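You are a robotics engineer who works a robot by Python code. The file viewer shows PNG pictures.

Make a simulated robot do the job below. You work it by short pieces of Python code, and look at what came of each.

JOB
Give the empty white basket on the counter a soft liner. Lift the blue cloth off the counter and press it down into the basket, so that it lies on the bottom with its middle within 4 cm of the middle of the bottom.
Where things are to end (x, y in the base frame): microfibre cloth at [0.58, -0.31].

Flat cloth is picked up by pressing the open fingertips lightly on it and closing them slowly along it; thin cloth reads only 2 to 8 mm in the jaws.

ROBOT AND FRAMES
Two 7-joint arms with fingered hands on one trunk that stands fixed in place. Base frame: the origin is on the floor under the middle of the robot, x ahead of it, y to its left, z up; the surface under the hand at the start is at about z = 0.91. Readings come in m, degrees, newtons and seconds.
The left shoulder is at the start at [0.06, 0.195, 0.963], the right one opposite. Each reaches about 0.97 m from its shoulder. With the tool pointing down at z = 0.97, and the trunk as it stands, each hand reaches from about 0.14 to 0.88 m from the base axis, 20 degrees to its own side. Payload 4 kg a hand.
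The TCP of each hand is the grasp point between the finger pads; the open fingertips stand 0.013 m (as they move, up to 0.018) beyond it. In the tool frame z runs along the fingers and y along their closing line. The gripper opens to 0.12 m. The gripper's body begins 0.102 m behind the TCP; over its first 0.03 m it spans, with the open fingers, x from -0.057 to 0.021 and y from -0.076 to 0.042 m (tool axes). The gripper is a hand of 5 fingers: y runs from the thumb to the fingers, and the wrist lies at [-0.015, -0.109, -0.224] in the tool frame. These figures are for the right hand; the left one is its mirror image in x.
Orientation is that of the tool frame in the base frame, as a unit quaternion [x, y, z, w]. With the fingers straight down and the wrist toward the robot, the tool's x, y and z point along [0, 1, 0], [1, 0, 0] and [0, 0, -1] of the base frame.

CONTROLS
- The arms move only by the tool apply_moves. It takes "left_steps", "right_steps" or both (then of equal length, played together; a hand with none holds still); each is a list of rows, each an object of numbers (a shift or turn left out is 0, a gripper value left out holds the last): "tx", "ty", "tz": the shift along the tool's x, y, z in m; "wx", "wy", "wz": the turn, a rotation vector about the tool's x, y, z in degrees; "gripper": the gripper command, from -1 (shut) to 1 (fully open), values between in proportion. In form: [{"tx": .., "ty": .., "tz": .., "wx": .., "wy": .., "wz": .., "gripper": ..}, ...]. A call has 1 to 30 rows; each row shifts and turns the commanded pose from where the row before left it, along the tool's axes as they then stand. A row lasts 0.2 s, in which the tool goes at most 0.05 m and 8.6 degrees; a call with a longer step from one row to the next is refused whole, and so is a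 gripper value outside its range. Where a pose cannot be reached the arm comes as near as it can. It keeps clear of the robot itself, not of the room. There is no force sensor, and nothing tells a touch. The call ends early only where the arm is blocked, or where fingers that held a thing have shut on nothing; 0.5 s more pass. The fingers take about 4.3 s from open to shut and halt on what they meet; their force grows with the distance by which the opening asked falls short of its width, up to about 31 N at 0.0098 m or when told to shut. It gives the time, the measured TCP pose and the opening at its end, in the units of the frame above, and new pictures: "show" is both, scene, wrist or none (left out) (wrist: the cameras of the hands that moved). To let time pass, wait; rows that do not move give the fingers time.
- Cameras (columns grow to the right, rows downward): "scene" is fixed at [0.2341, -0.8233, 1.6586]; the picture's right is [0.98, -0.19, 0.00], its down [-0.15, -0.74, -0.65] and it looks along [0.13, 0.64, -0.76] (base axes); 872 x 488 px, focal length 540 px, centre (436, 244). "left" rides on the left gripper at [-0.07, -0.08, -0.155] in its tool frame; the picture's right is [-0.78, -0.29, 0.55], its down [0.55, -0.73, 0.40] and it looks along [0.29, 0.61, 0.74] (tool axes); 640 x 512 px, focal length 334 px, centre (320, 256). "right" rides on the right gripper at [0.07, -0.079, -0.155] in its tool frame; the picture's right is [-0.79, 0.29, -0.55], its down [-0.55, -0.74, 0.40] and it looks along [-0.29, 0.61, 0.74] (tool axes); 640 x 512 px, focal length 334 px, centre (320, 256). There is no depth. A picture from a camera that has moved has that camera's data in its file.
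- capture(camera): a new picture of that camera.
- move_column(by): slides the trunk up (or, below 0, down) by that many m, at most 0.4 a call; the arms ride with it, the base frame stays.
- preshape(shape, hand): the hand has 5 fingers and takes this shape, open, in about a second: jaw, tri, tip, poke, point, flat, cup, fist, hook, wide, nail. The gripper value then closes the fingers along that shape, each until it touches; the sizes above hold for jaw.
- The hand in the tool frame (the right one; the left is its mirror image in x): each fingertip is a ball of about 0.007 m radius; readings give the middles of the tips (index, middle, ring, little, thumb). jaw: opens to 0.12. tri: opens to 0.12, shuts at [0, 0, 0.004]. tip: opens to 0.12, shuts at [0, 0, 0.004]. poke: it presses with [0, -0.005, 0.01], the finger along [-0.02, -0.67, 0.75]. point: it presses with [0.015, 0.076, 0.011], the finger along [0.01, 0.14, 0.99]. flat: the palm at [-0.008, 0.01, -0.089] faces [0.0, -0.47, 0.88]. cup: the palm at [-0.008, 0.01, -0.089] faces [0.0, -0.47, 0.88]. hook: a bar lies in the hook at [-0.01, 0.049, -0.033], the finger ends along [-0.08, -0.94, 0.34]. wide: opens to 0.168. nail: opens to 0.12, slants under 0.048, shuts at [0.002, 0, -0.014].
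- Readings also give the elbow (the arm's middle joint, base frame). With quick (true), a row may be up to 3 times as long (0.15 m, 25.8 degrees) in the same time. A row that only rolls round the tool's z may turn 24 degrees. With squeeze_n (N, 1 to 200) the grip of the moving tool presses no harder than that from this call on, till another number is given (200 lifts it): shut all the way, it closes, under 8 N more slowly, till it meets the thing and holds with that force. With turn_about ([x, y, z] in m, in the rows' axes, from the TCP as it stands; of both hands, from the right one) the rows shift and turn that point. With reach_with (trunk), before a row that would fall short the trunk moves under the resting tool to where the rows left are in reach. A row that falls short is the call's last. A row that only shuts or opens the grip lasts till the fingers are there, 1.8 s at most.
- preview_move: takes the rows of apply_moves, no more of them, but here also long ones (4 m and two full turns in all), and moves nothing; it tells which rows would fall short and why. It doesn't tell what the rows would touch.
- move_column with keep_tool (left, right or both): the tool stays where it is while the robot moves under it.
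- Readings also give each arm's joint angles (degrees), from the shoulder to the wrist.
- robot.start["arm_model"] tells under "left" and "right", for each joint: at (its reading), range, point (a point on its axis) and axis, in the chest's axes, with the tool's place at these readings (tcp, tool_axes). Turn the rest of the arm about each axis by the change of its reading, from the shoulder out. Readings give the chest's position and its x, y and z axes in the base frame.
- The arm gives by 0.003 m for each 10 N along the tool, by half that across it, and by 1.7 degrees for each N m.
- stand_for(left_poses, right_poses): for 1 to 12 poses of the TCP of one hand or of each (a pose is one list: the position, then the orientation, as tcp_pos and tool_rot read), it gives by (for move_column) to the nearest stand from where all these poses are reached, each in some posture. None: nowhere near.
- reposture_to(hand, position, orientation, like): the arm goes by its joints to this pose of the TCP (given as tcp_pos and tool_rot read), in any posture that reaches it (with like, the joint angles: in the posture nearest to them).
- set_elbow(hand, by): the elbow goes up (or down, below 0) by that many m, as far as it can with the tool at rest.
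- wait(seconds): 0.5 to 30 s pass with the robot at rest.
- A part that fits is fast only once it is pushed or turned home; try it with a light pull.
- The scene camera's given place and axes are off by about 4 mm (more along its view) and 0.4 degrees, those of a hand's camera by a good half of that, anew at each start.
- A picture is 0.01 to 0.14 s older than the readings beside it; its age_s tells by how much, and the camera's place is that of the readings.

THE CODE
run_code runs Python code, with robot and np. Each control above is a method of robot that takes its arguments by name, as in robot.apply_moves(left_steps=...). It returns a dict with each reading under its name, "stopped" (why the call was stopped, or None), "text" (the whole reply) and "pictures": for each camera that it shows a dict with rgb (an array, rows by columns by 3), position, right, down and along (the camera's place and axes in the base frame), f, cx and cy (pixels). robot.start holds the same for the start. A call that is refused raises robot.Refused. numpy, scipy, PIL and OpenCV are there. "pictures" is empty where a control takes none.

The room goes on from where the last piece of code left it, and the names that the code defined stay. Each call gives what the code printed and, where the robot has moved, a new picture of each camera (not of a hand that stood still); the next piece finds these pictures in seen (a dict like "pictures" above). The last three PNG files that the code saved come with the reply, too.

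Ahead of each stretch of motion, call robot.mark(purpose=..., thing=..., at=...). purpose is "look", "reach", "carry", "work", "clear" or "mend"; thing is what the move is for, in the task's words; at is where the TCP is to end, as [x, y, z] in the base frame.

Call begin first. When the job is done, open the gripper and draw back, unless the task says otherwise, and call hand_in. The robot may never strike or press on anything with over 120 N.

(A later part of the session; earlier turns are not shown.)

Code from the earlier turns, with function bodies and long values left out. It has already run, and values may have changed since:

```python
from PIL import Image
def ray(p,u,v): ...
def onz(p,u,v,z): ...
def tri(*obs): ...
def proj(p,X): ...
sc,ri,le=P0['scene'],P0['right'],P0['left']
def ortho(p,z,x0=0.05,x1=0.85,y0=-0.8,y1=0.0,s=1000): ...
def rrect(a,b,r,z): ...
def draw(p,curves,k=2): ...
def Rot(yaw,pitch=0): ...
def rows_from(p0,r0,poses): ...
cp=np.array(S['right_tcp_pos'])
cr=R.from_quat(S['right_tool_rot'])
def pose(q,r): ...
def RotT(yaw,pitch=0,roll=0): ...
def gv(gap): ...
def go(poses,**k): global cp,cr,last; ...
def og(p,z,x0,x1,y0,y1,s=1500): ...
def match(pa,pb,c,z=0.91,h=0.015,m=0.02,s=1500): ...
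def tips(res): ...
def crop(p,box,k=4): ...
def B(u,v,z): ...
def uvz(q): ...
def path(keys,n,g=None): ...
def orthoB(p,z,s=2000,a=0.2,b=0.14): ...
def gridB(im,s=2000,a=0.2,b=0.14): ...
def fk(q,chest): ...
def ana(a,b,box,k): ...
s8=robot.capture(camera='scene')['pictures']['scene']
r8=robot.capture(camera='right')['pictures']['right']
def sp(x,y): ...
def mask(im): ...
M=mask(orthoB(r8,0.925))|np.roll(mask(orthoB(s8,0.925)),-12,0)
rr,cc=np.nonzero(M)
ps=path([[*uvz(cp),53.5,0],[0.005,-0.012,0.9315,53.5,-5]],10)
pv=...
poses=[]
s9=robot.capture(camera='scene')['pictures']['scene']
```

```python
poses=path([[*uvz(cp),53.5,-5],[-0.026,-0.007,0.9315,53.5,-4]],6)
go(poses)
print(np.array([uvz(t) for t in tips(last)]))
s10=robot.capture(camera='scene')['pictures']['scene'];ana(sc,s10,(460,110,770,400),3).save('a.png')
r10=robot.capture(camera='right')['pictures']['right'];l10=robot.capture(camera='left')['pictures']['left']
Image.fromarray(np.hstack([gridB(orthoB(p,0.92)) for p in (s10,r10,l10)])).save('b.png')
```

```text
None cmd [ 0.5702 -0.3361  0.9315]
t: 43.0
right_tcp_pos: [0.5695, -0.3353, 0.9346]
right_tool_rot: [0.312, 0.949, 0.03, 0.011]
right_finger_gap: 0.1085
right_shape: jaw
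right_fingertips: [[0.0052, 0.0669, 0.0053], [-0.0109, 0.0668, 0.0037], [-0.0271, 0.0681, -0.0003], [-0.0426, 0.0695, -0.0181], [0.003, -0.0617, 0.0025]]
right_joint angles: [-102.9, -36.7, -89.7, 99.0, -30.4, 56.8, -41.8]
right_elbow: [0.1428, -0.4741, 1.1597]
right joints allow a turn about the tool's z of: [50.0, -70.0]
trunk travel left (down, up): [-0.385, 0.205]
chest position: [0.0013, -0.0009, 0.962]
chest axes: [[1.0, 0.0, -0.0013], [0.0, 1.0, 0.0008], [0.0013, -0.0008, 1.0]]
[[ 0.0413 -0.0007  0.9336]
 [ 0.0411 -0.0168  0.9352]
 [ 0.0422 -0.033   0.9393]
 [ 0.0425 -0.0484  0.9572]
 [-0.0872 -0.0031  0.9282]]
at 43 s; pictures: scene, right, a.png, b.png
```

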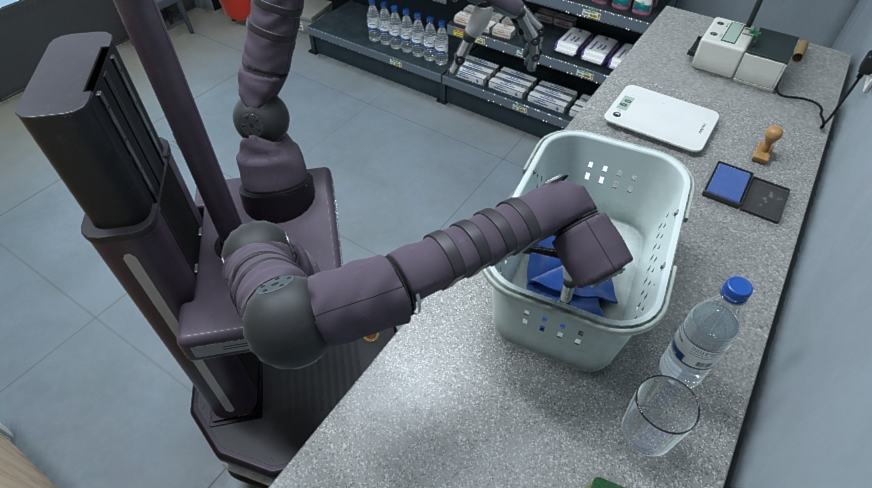

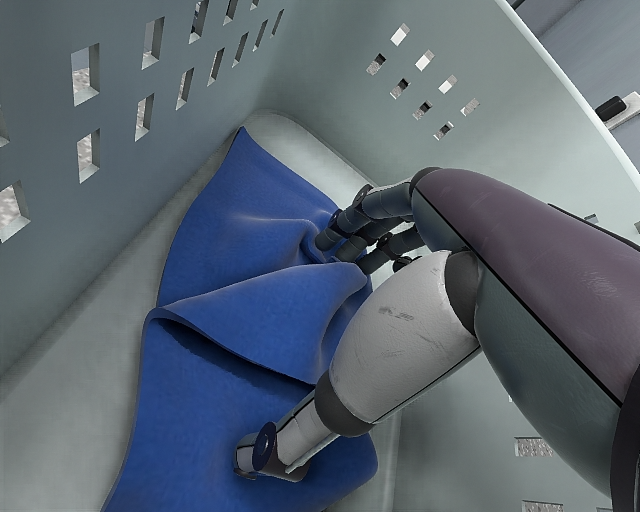

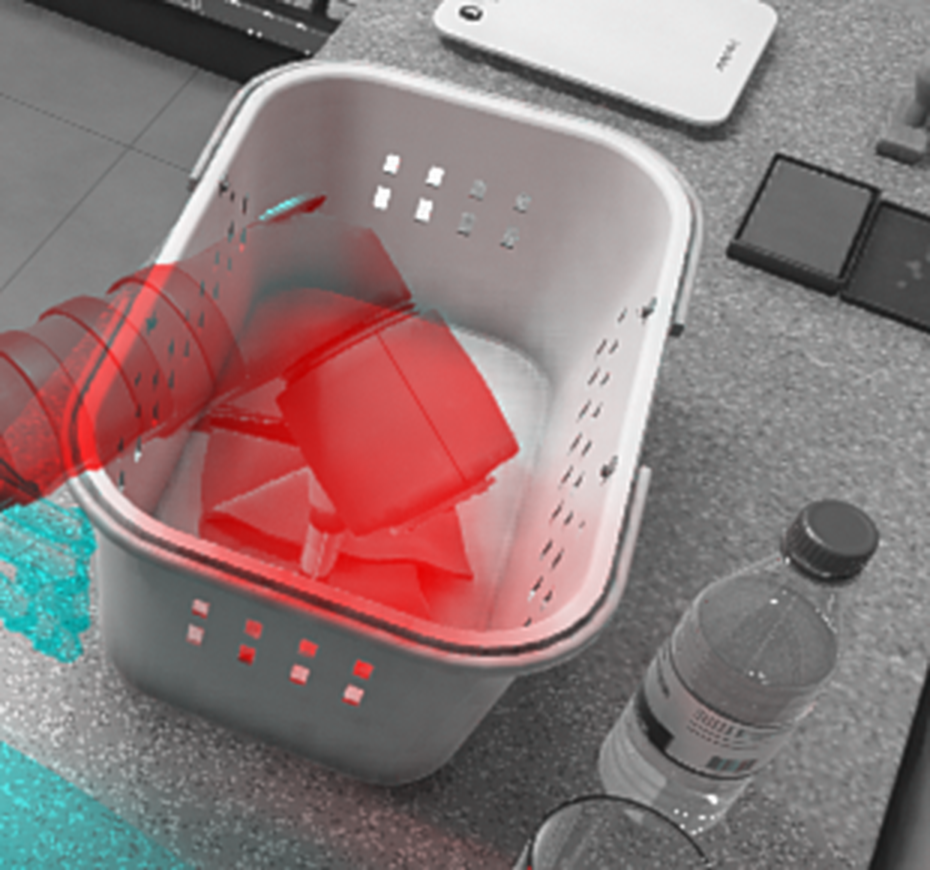

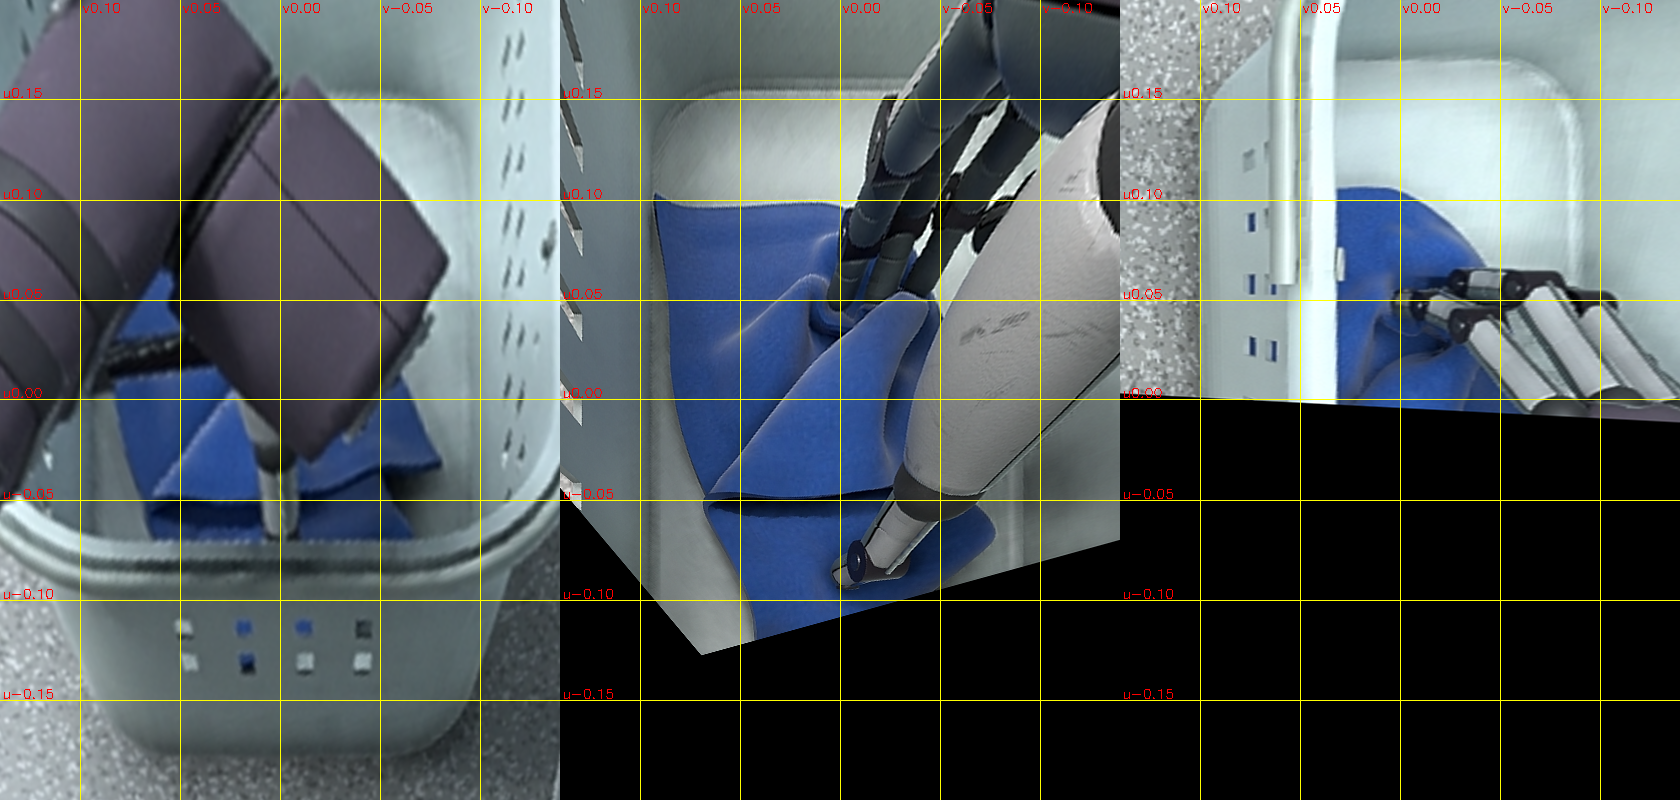

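```python
robot.mark(purpose='clear',thing='blue cloth',at=[float(x) for x in B(-0.12,0.03,1.2)])
poses=path([[*uvz(cp),53.5,-4],[-0.026,-0.007,0.99,53.5,-4],[-0.03,-0.005,1.06,53.5,-5]],9)
go(poses)
s11=robot.capture(camera='scene')['pictures']['scene'];crop(s11,(500,195,660,325),8).save('a.png')
r11=robot.capture(camera='right')['pictures']['right'];l11=robot.capture(camera='left')['pictures']['left']
Image.fromarray(np.hstack([gridB(orthoB(p,0.92)) for p in (s11,r11,l11)])).save('b.png')
M=mask(orthoB(r11,0.925))|np.roll(mask(orthoB(s11,0.925)),-12,0)
rr,cc=np.nonzero(M);print('area',M.sum()/4e6,'centroid u,v',0.2-rr.mean()/2000,0.14-cc.mean()/2000)
```

```text
None cmd [ 0.5662 -0.3381  1.06  ]
t: 46.0
right_tcp_pos: [0.5649, -0.3359, 1.0597]
right_tool_rot: [0.312, 0.949, 0.044, 0.015]
right_finger_gap: 0.1167
right_shape: jaw
right_fingertips: [[0.0052, 0.0669, 0.0053], [-0.0109, 0.0668, 0.0037], [-0.0271, 0.0681, -0.0003], [-0.0426, 0.0695, -0.0181], [0.0006, -0.0667, 0.0005]]
right_joint angles: [-105.3, -31.4, -82.7, 84.7, -24.7, 70.8, -40.0]
right_elbow: [0.1469, -0.4522, 1.1909]
right joints allow a turn about the tool's z of: [200.0, -40.0]
trunk travel left (down, up): [-0.385, 0.205]
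chest position: [0.0015, -0.0011, 0.9623]
chest axes: [[1.0, 0.0, -0.0016], [0.0, 1.0, 0.0011], [0.0016, -0.0011, 1.0]]
area 0.02666875 centroid u,v -0.007360103116943961 0.01173576751816266
at 46 s; pictures: scene, right, a.png, b.png
```

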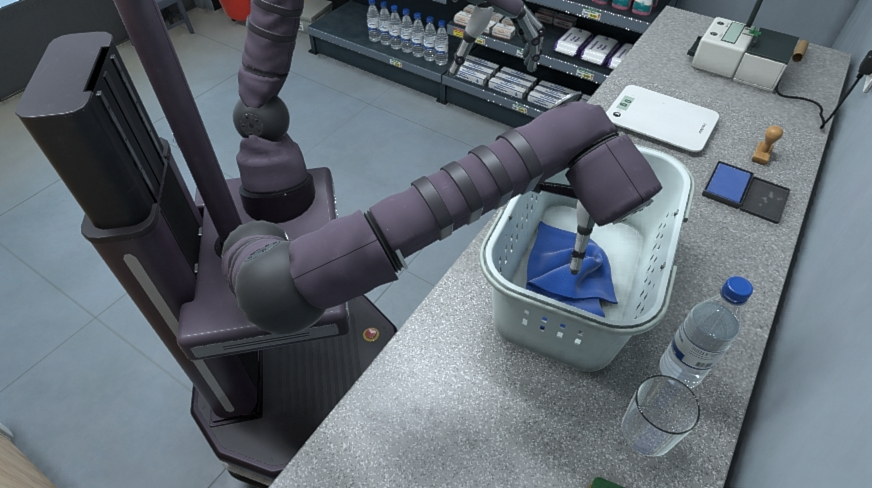

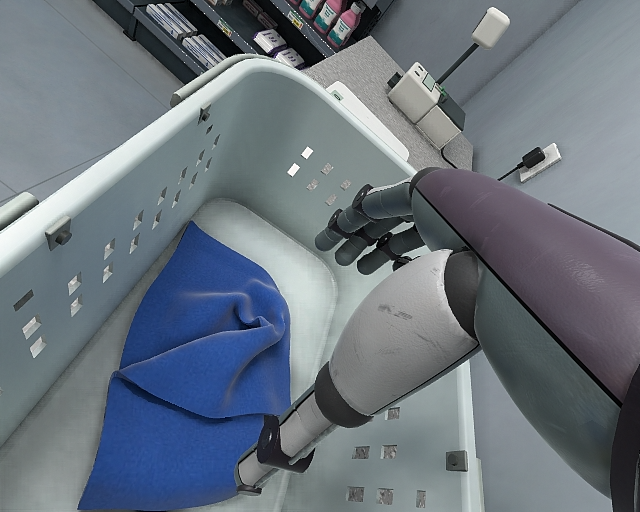

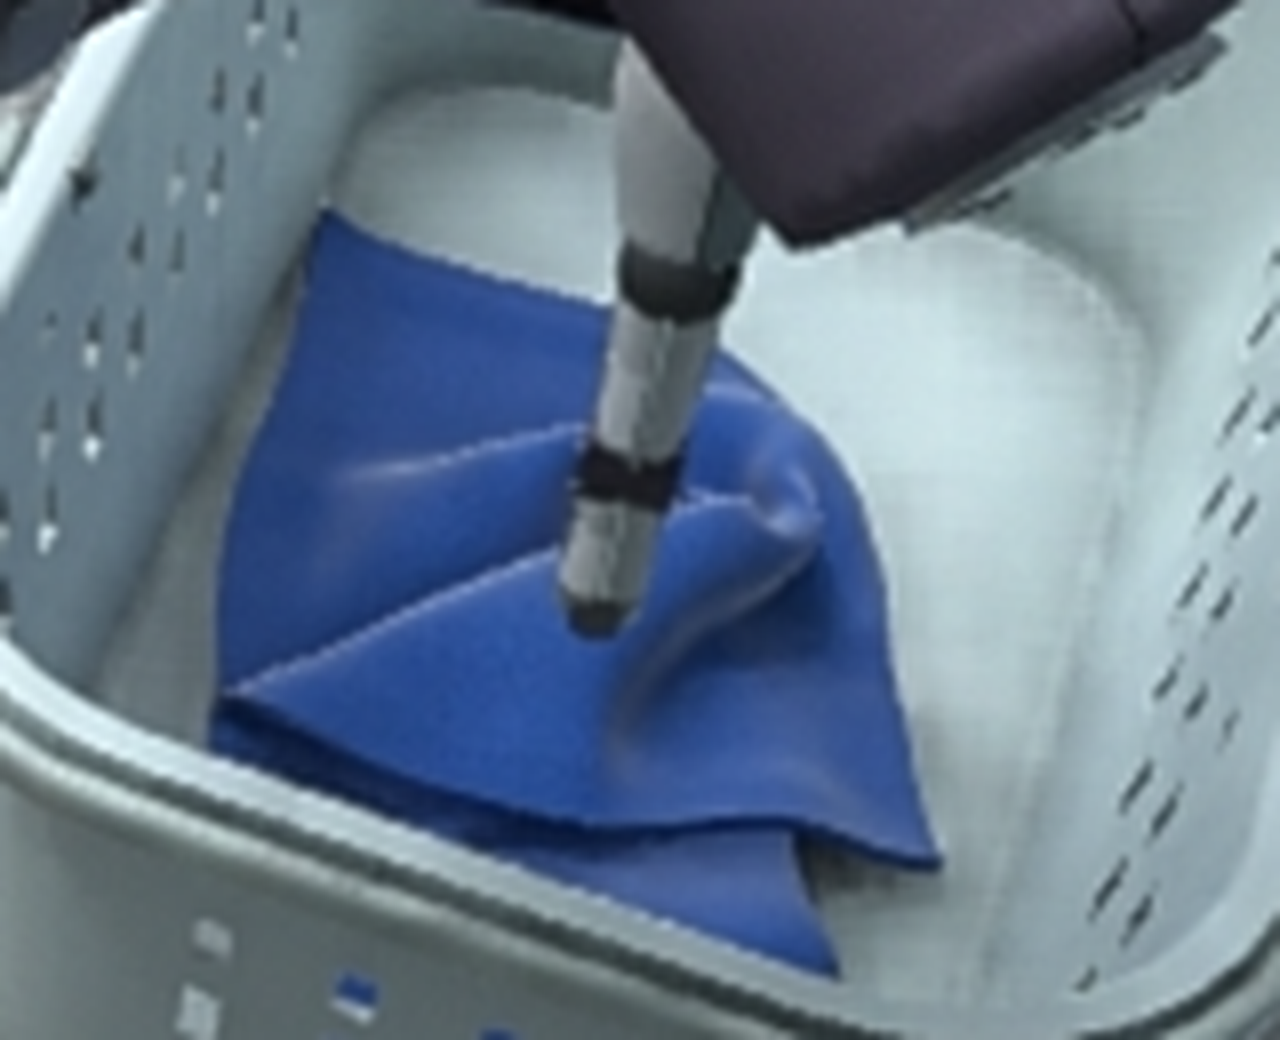

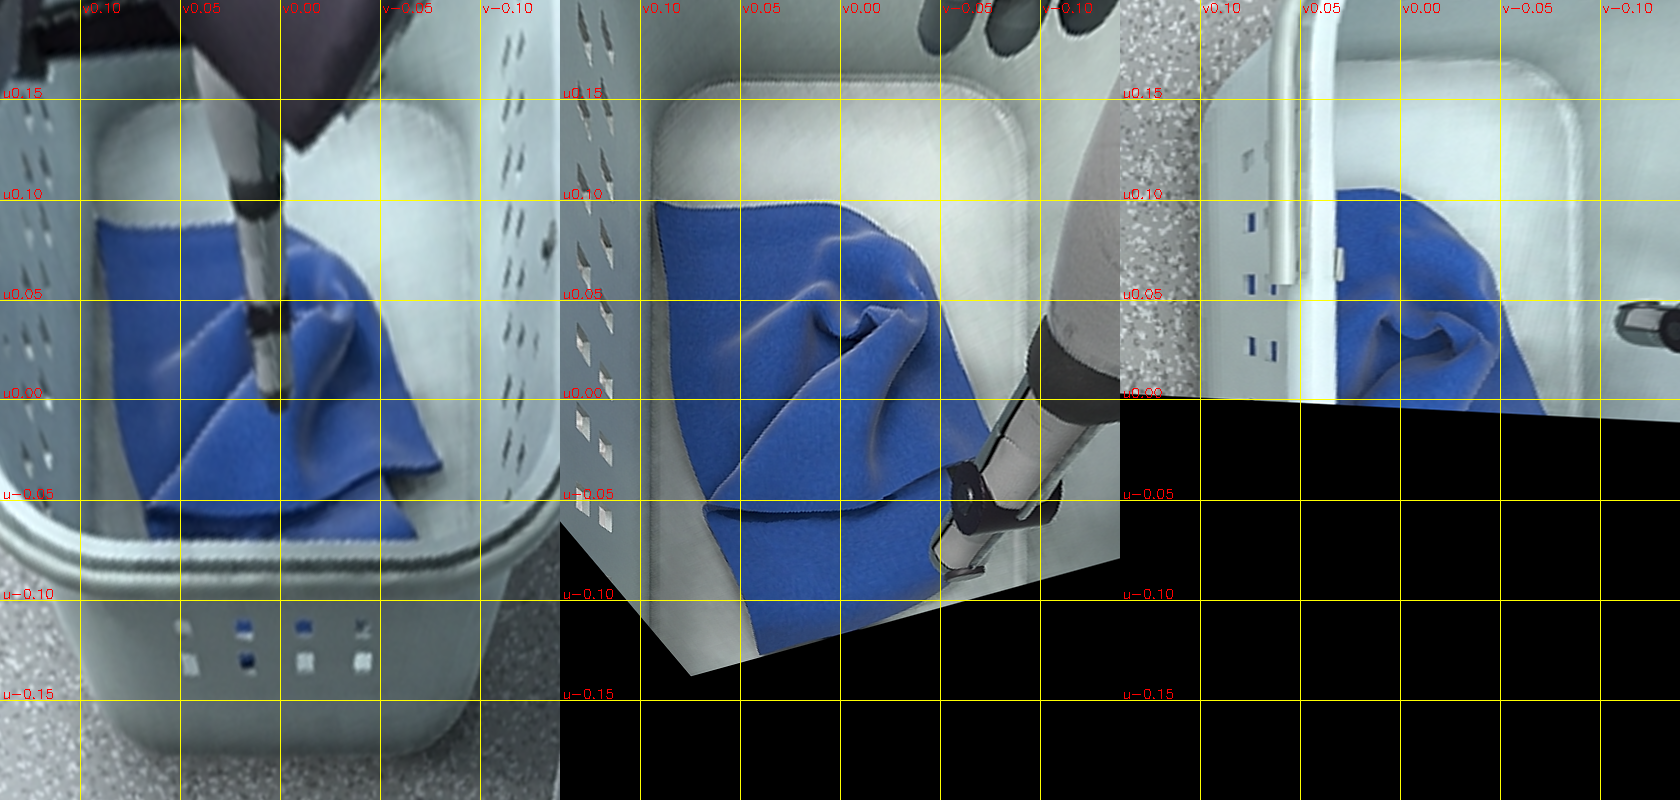

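```python
poses=path([[*uvz(cp),53.5,-5],[-0.04,0,1.13,53,-8],[-0.075,0.012,1.18,51,-11],[-0.12,0.03,1.2,48,-12]],10)
pv=robot.preview_move(right_steps=rows_from(cp,cr,poses))['text'].split('\n')[0];print(pv)
if pv.startswith('every'): go(poses)
s12=robot.capture(camera='scene')['pictures']['scene'];ana(sc,s12,(420,0,872,488),2).save('a.png')
r12=robot.capture(camera='right')['pictures']['right']
Image.fromarray(np.hstack([gridB(orthoB(p,0.92)) for p in (s12,r12)])).save('b.png')
M=mask(orthoB(r12,0.925))|mask(orthoB(r11,0.925))|np.roll(mask(orthoB(s12,0.925)),-12,0)
rr,cc=np.nonzero(M);u,v=0.2-rr.mean()/2000,0.14-cc.mean()/2000;print('area',M.sum()/4e6,u,v,B(u,v,0.92))
```

```text
every row is in reach
None cmd [ 0.4845 -0.3896  1.2   ]
t: 48.7
right_tcp_pos: [0.4835, -0.3875, 1.201]
right_tool_rot: [0.357, 0.928, 0.098, 0.039]
right_finger_gap: 0.1167
right_shape: jaw
right_fingertips: [[0.0052, 0.0669, 0.0053], [-0.0109, 0.0668, 0.0037], [-0.0271, 0.0681, -0.0003], [-0.0426, 0.0695, -0.0181], [0.0006, -0.0667, 0.0005]]
right_joint angles: [-85.6, -25.9, -61.2, 71.4, -16.0, 84.2, -38.0]
right_elbow: [0.0816, -0.435, 1.2213]
right joints allow a turn about the tool's z of: [170.0, -40.0]
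trunk travel left (down, up): [-0.385, 0.205]
chest position: [0.0012, -0.0012, 0.9623]
chest axes: [[1.0, 0.0, -0.0012], [0.0, 1.0, 0.0011], [0.0012, -0.0011, 1.0]]
area 0.0275745 -0.008989025186313448 0.010998313659359188 [ 0.5658 -0.3117  0.92  ]
at 49 s; pictures: scene, right, a.png, b.png
```

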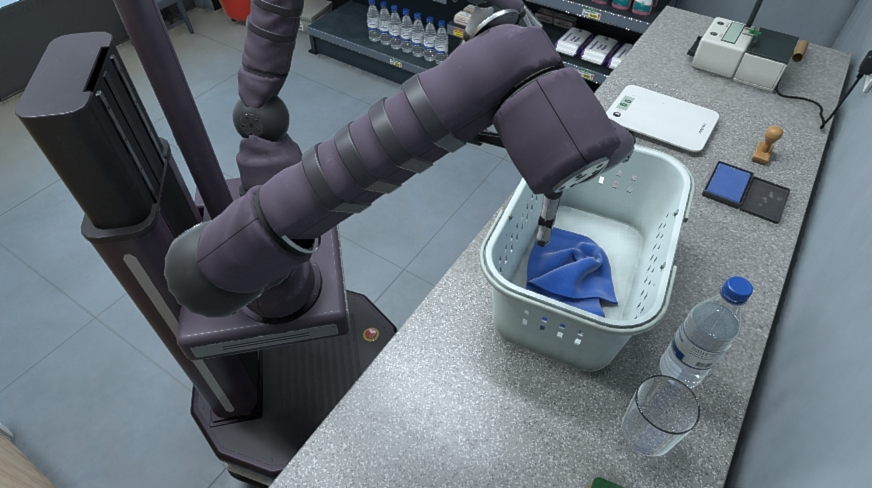

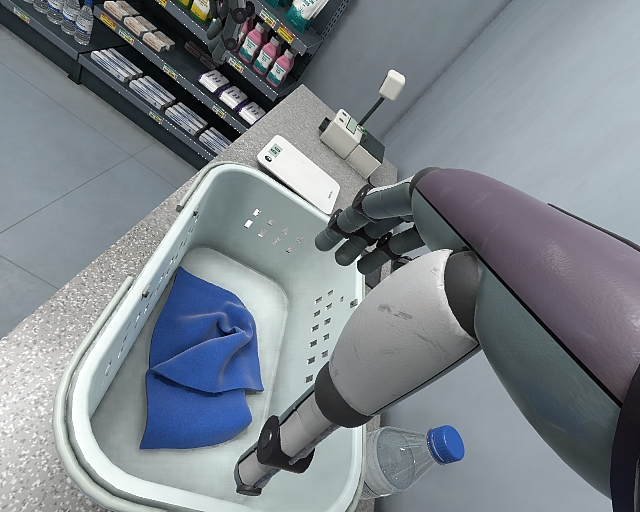

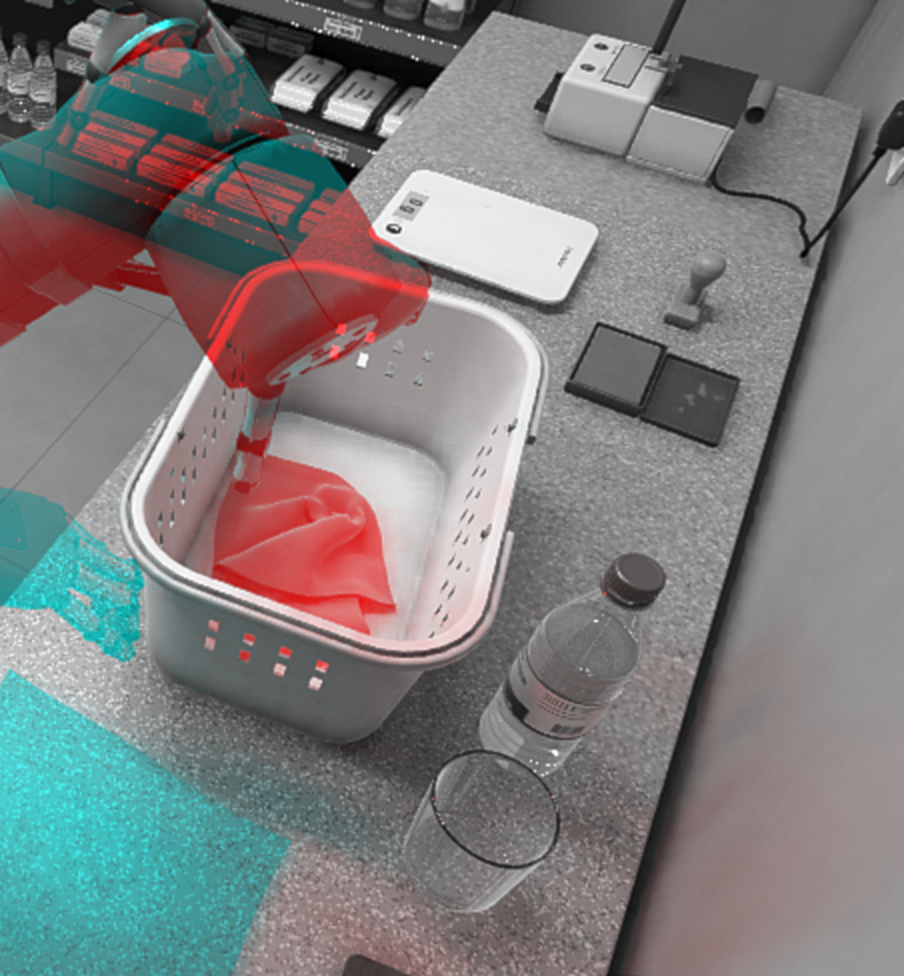

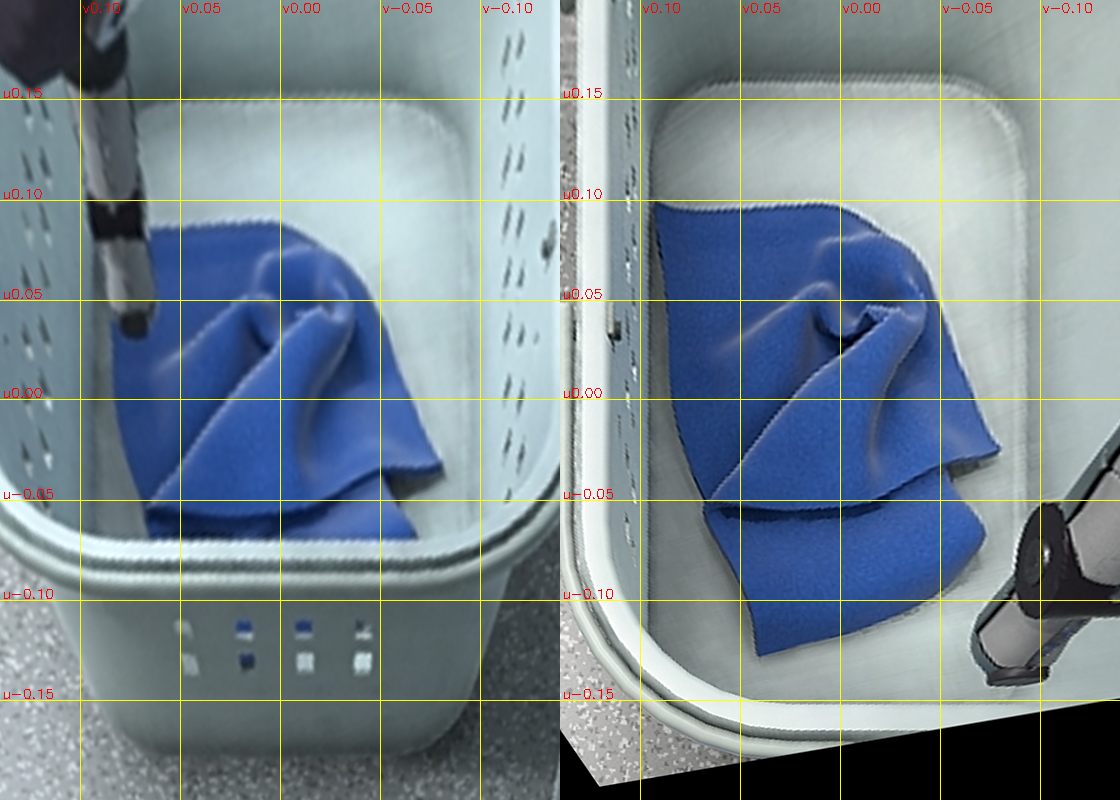

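Request:
hand_in()

```text
Handed in.
```

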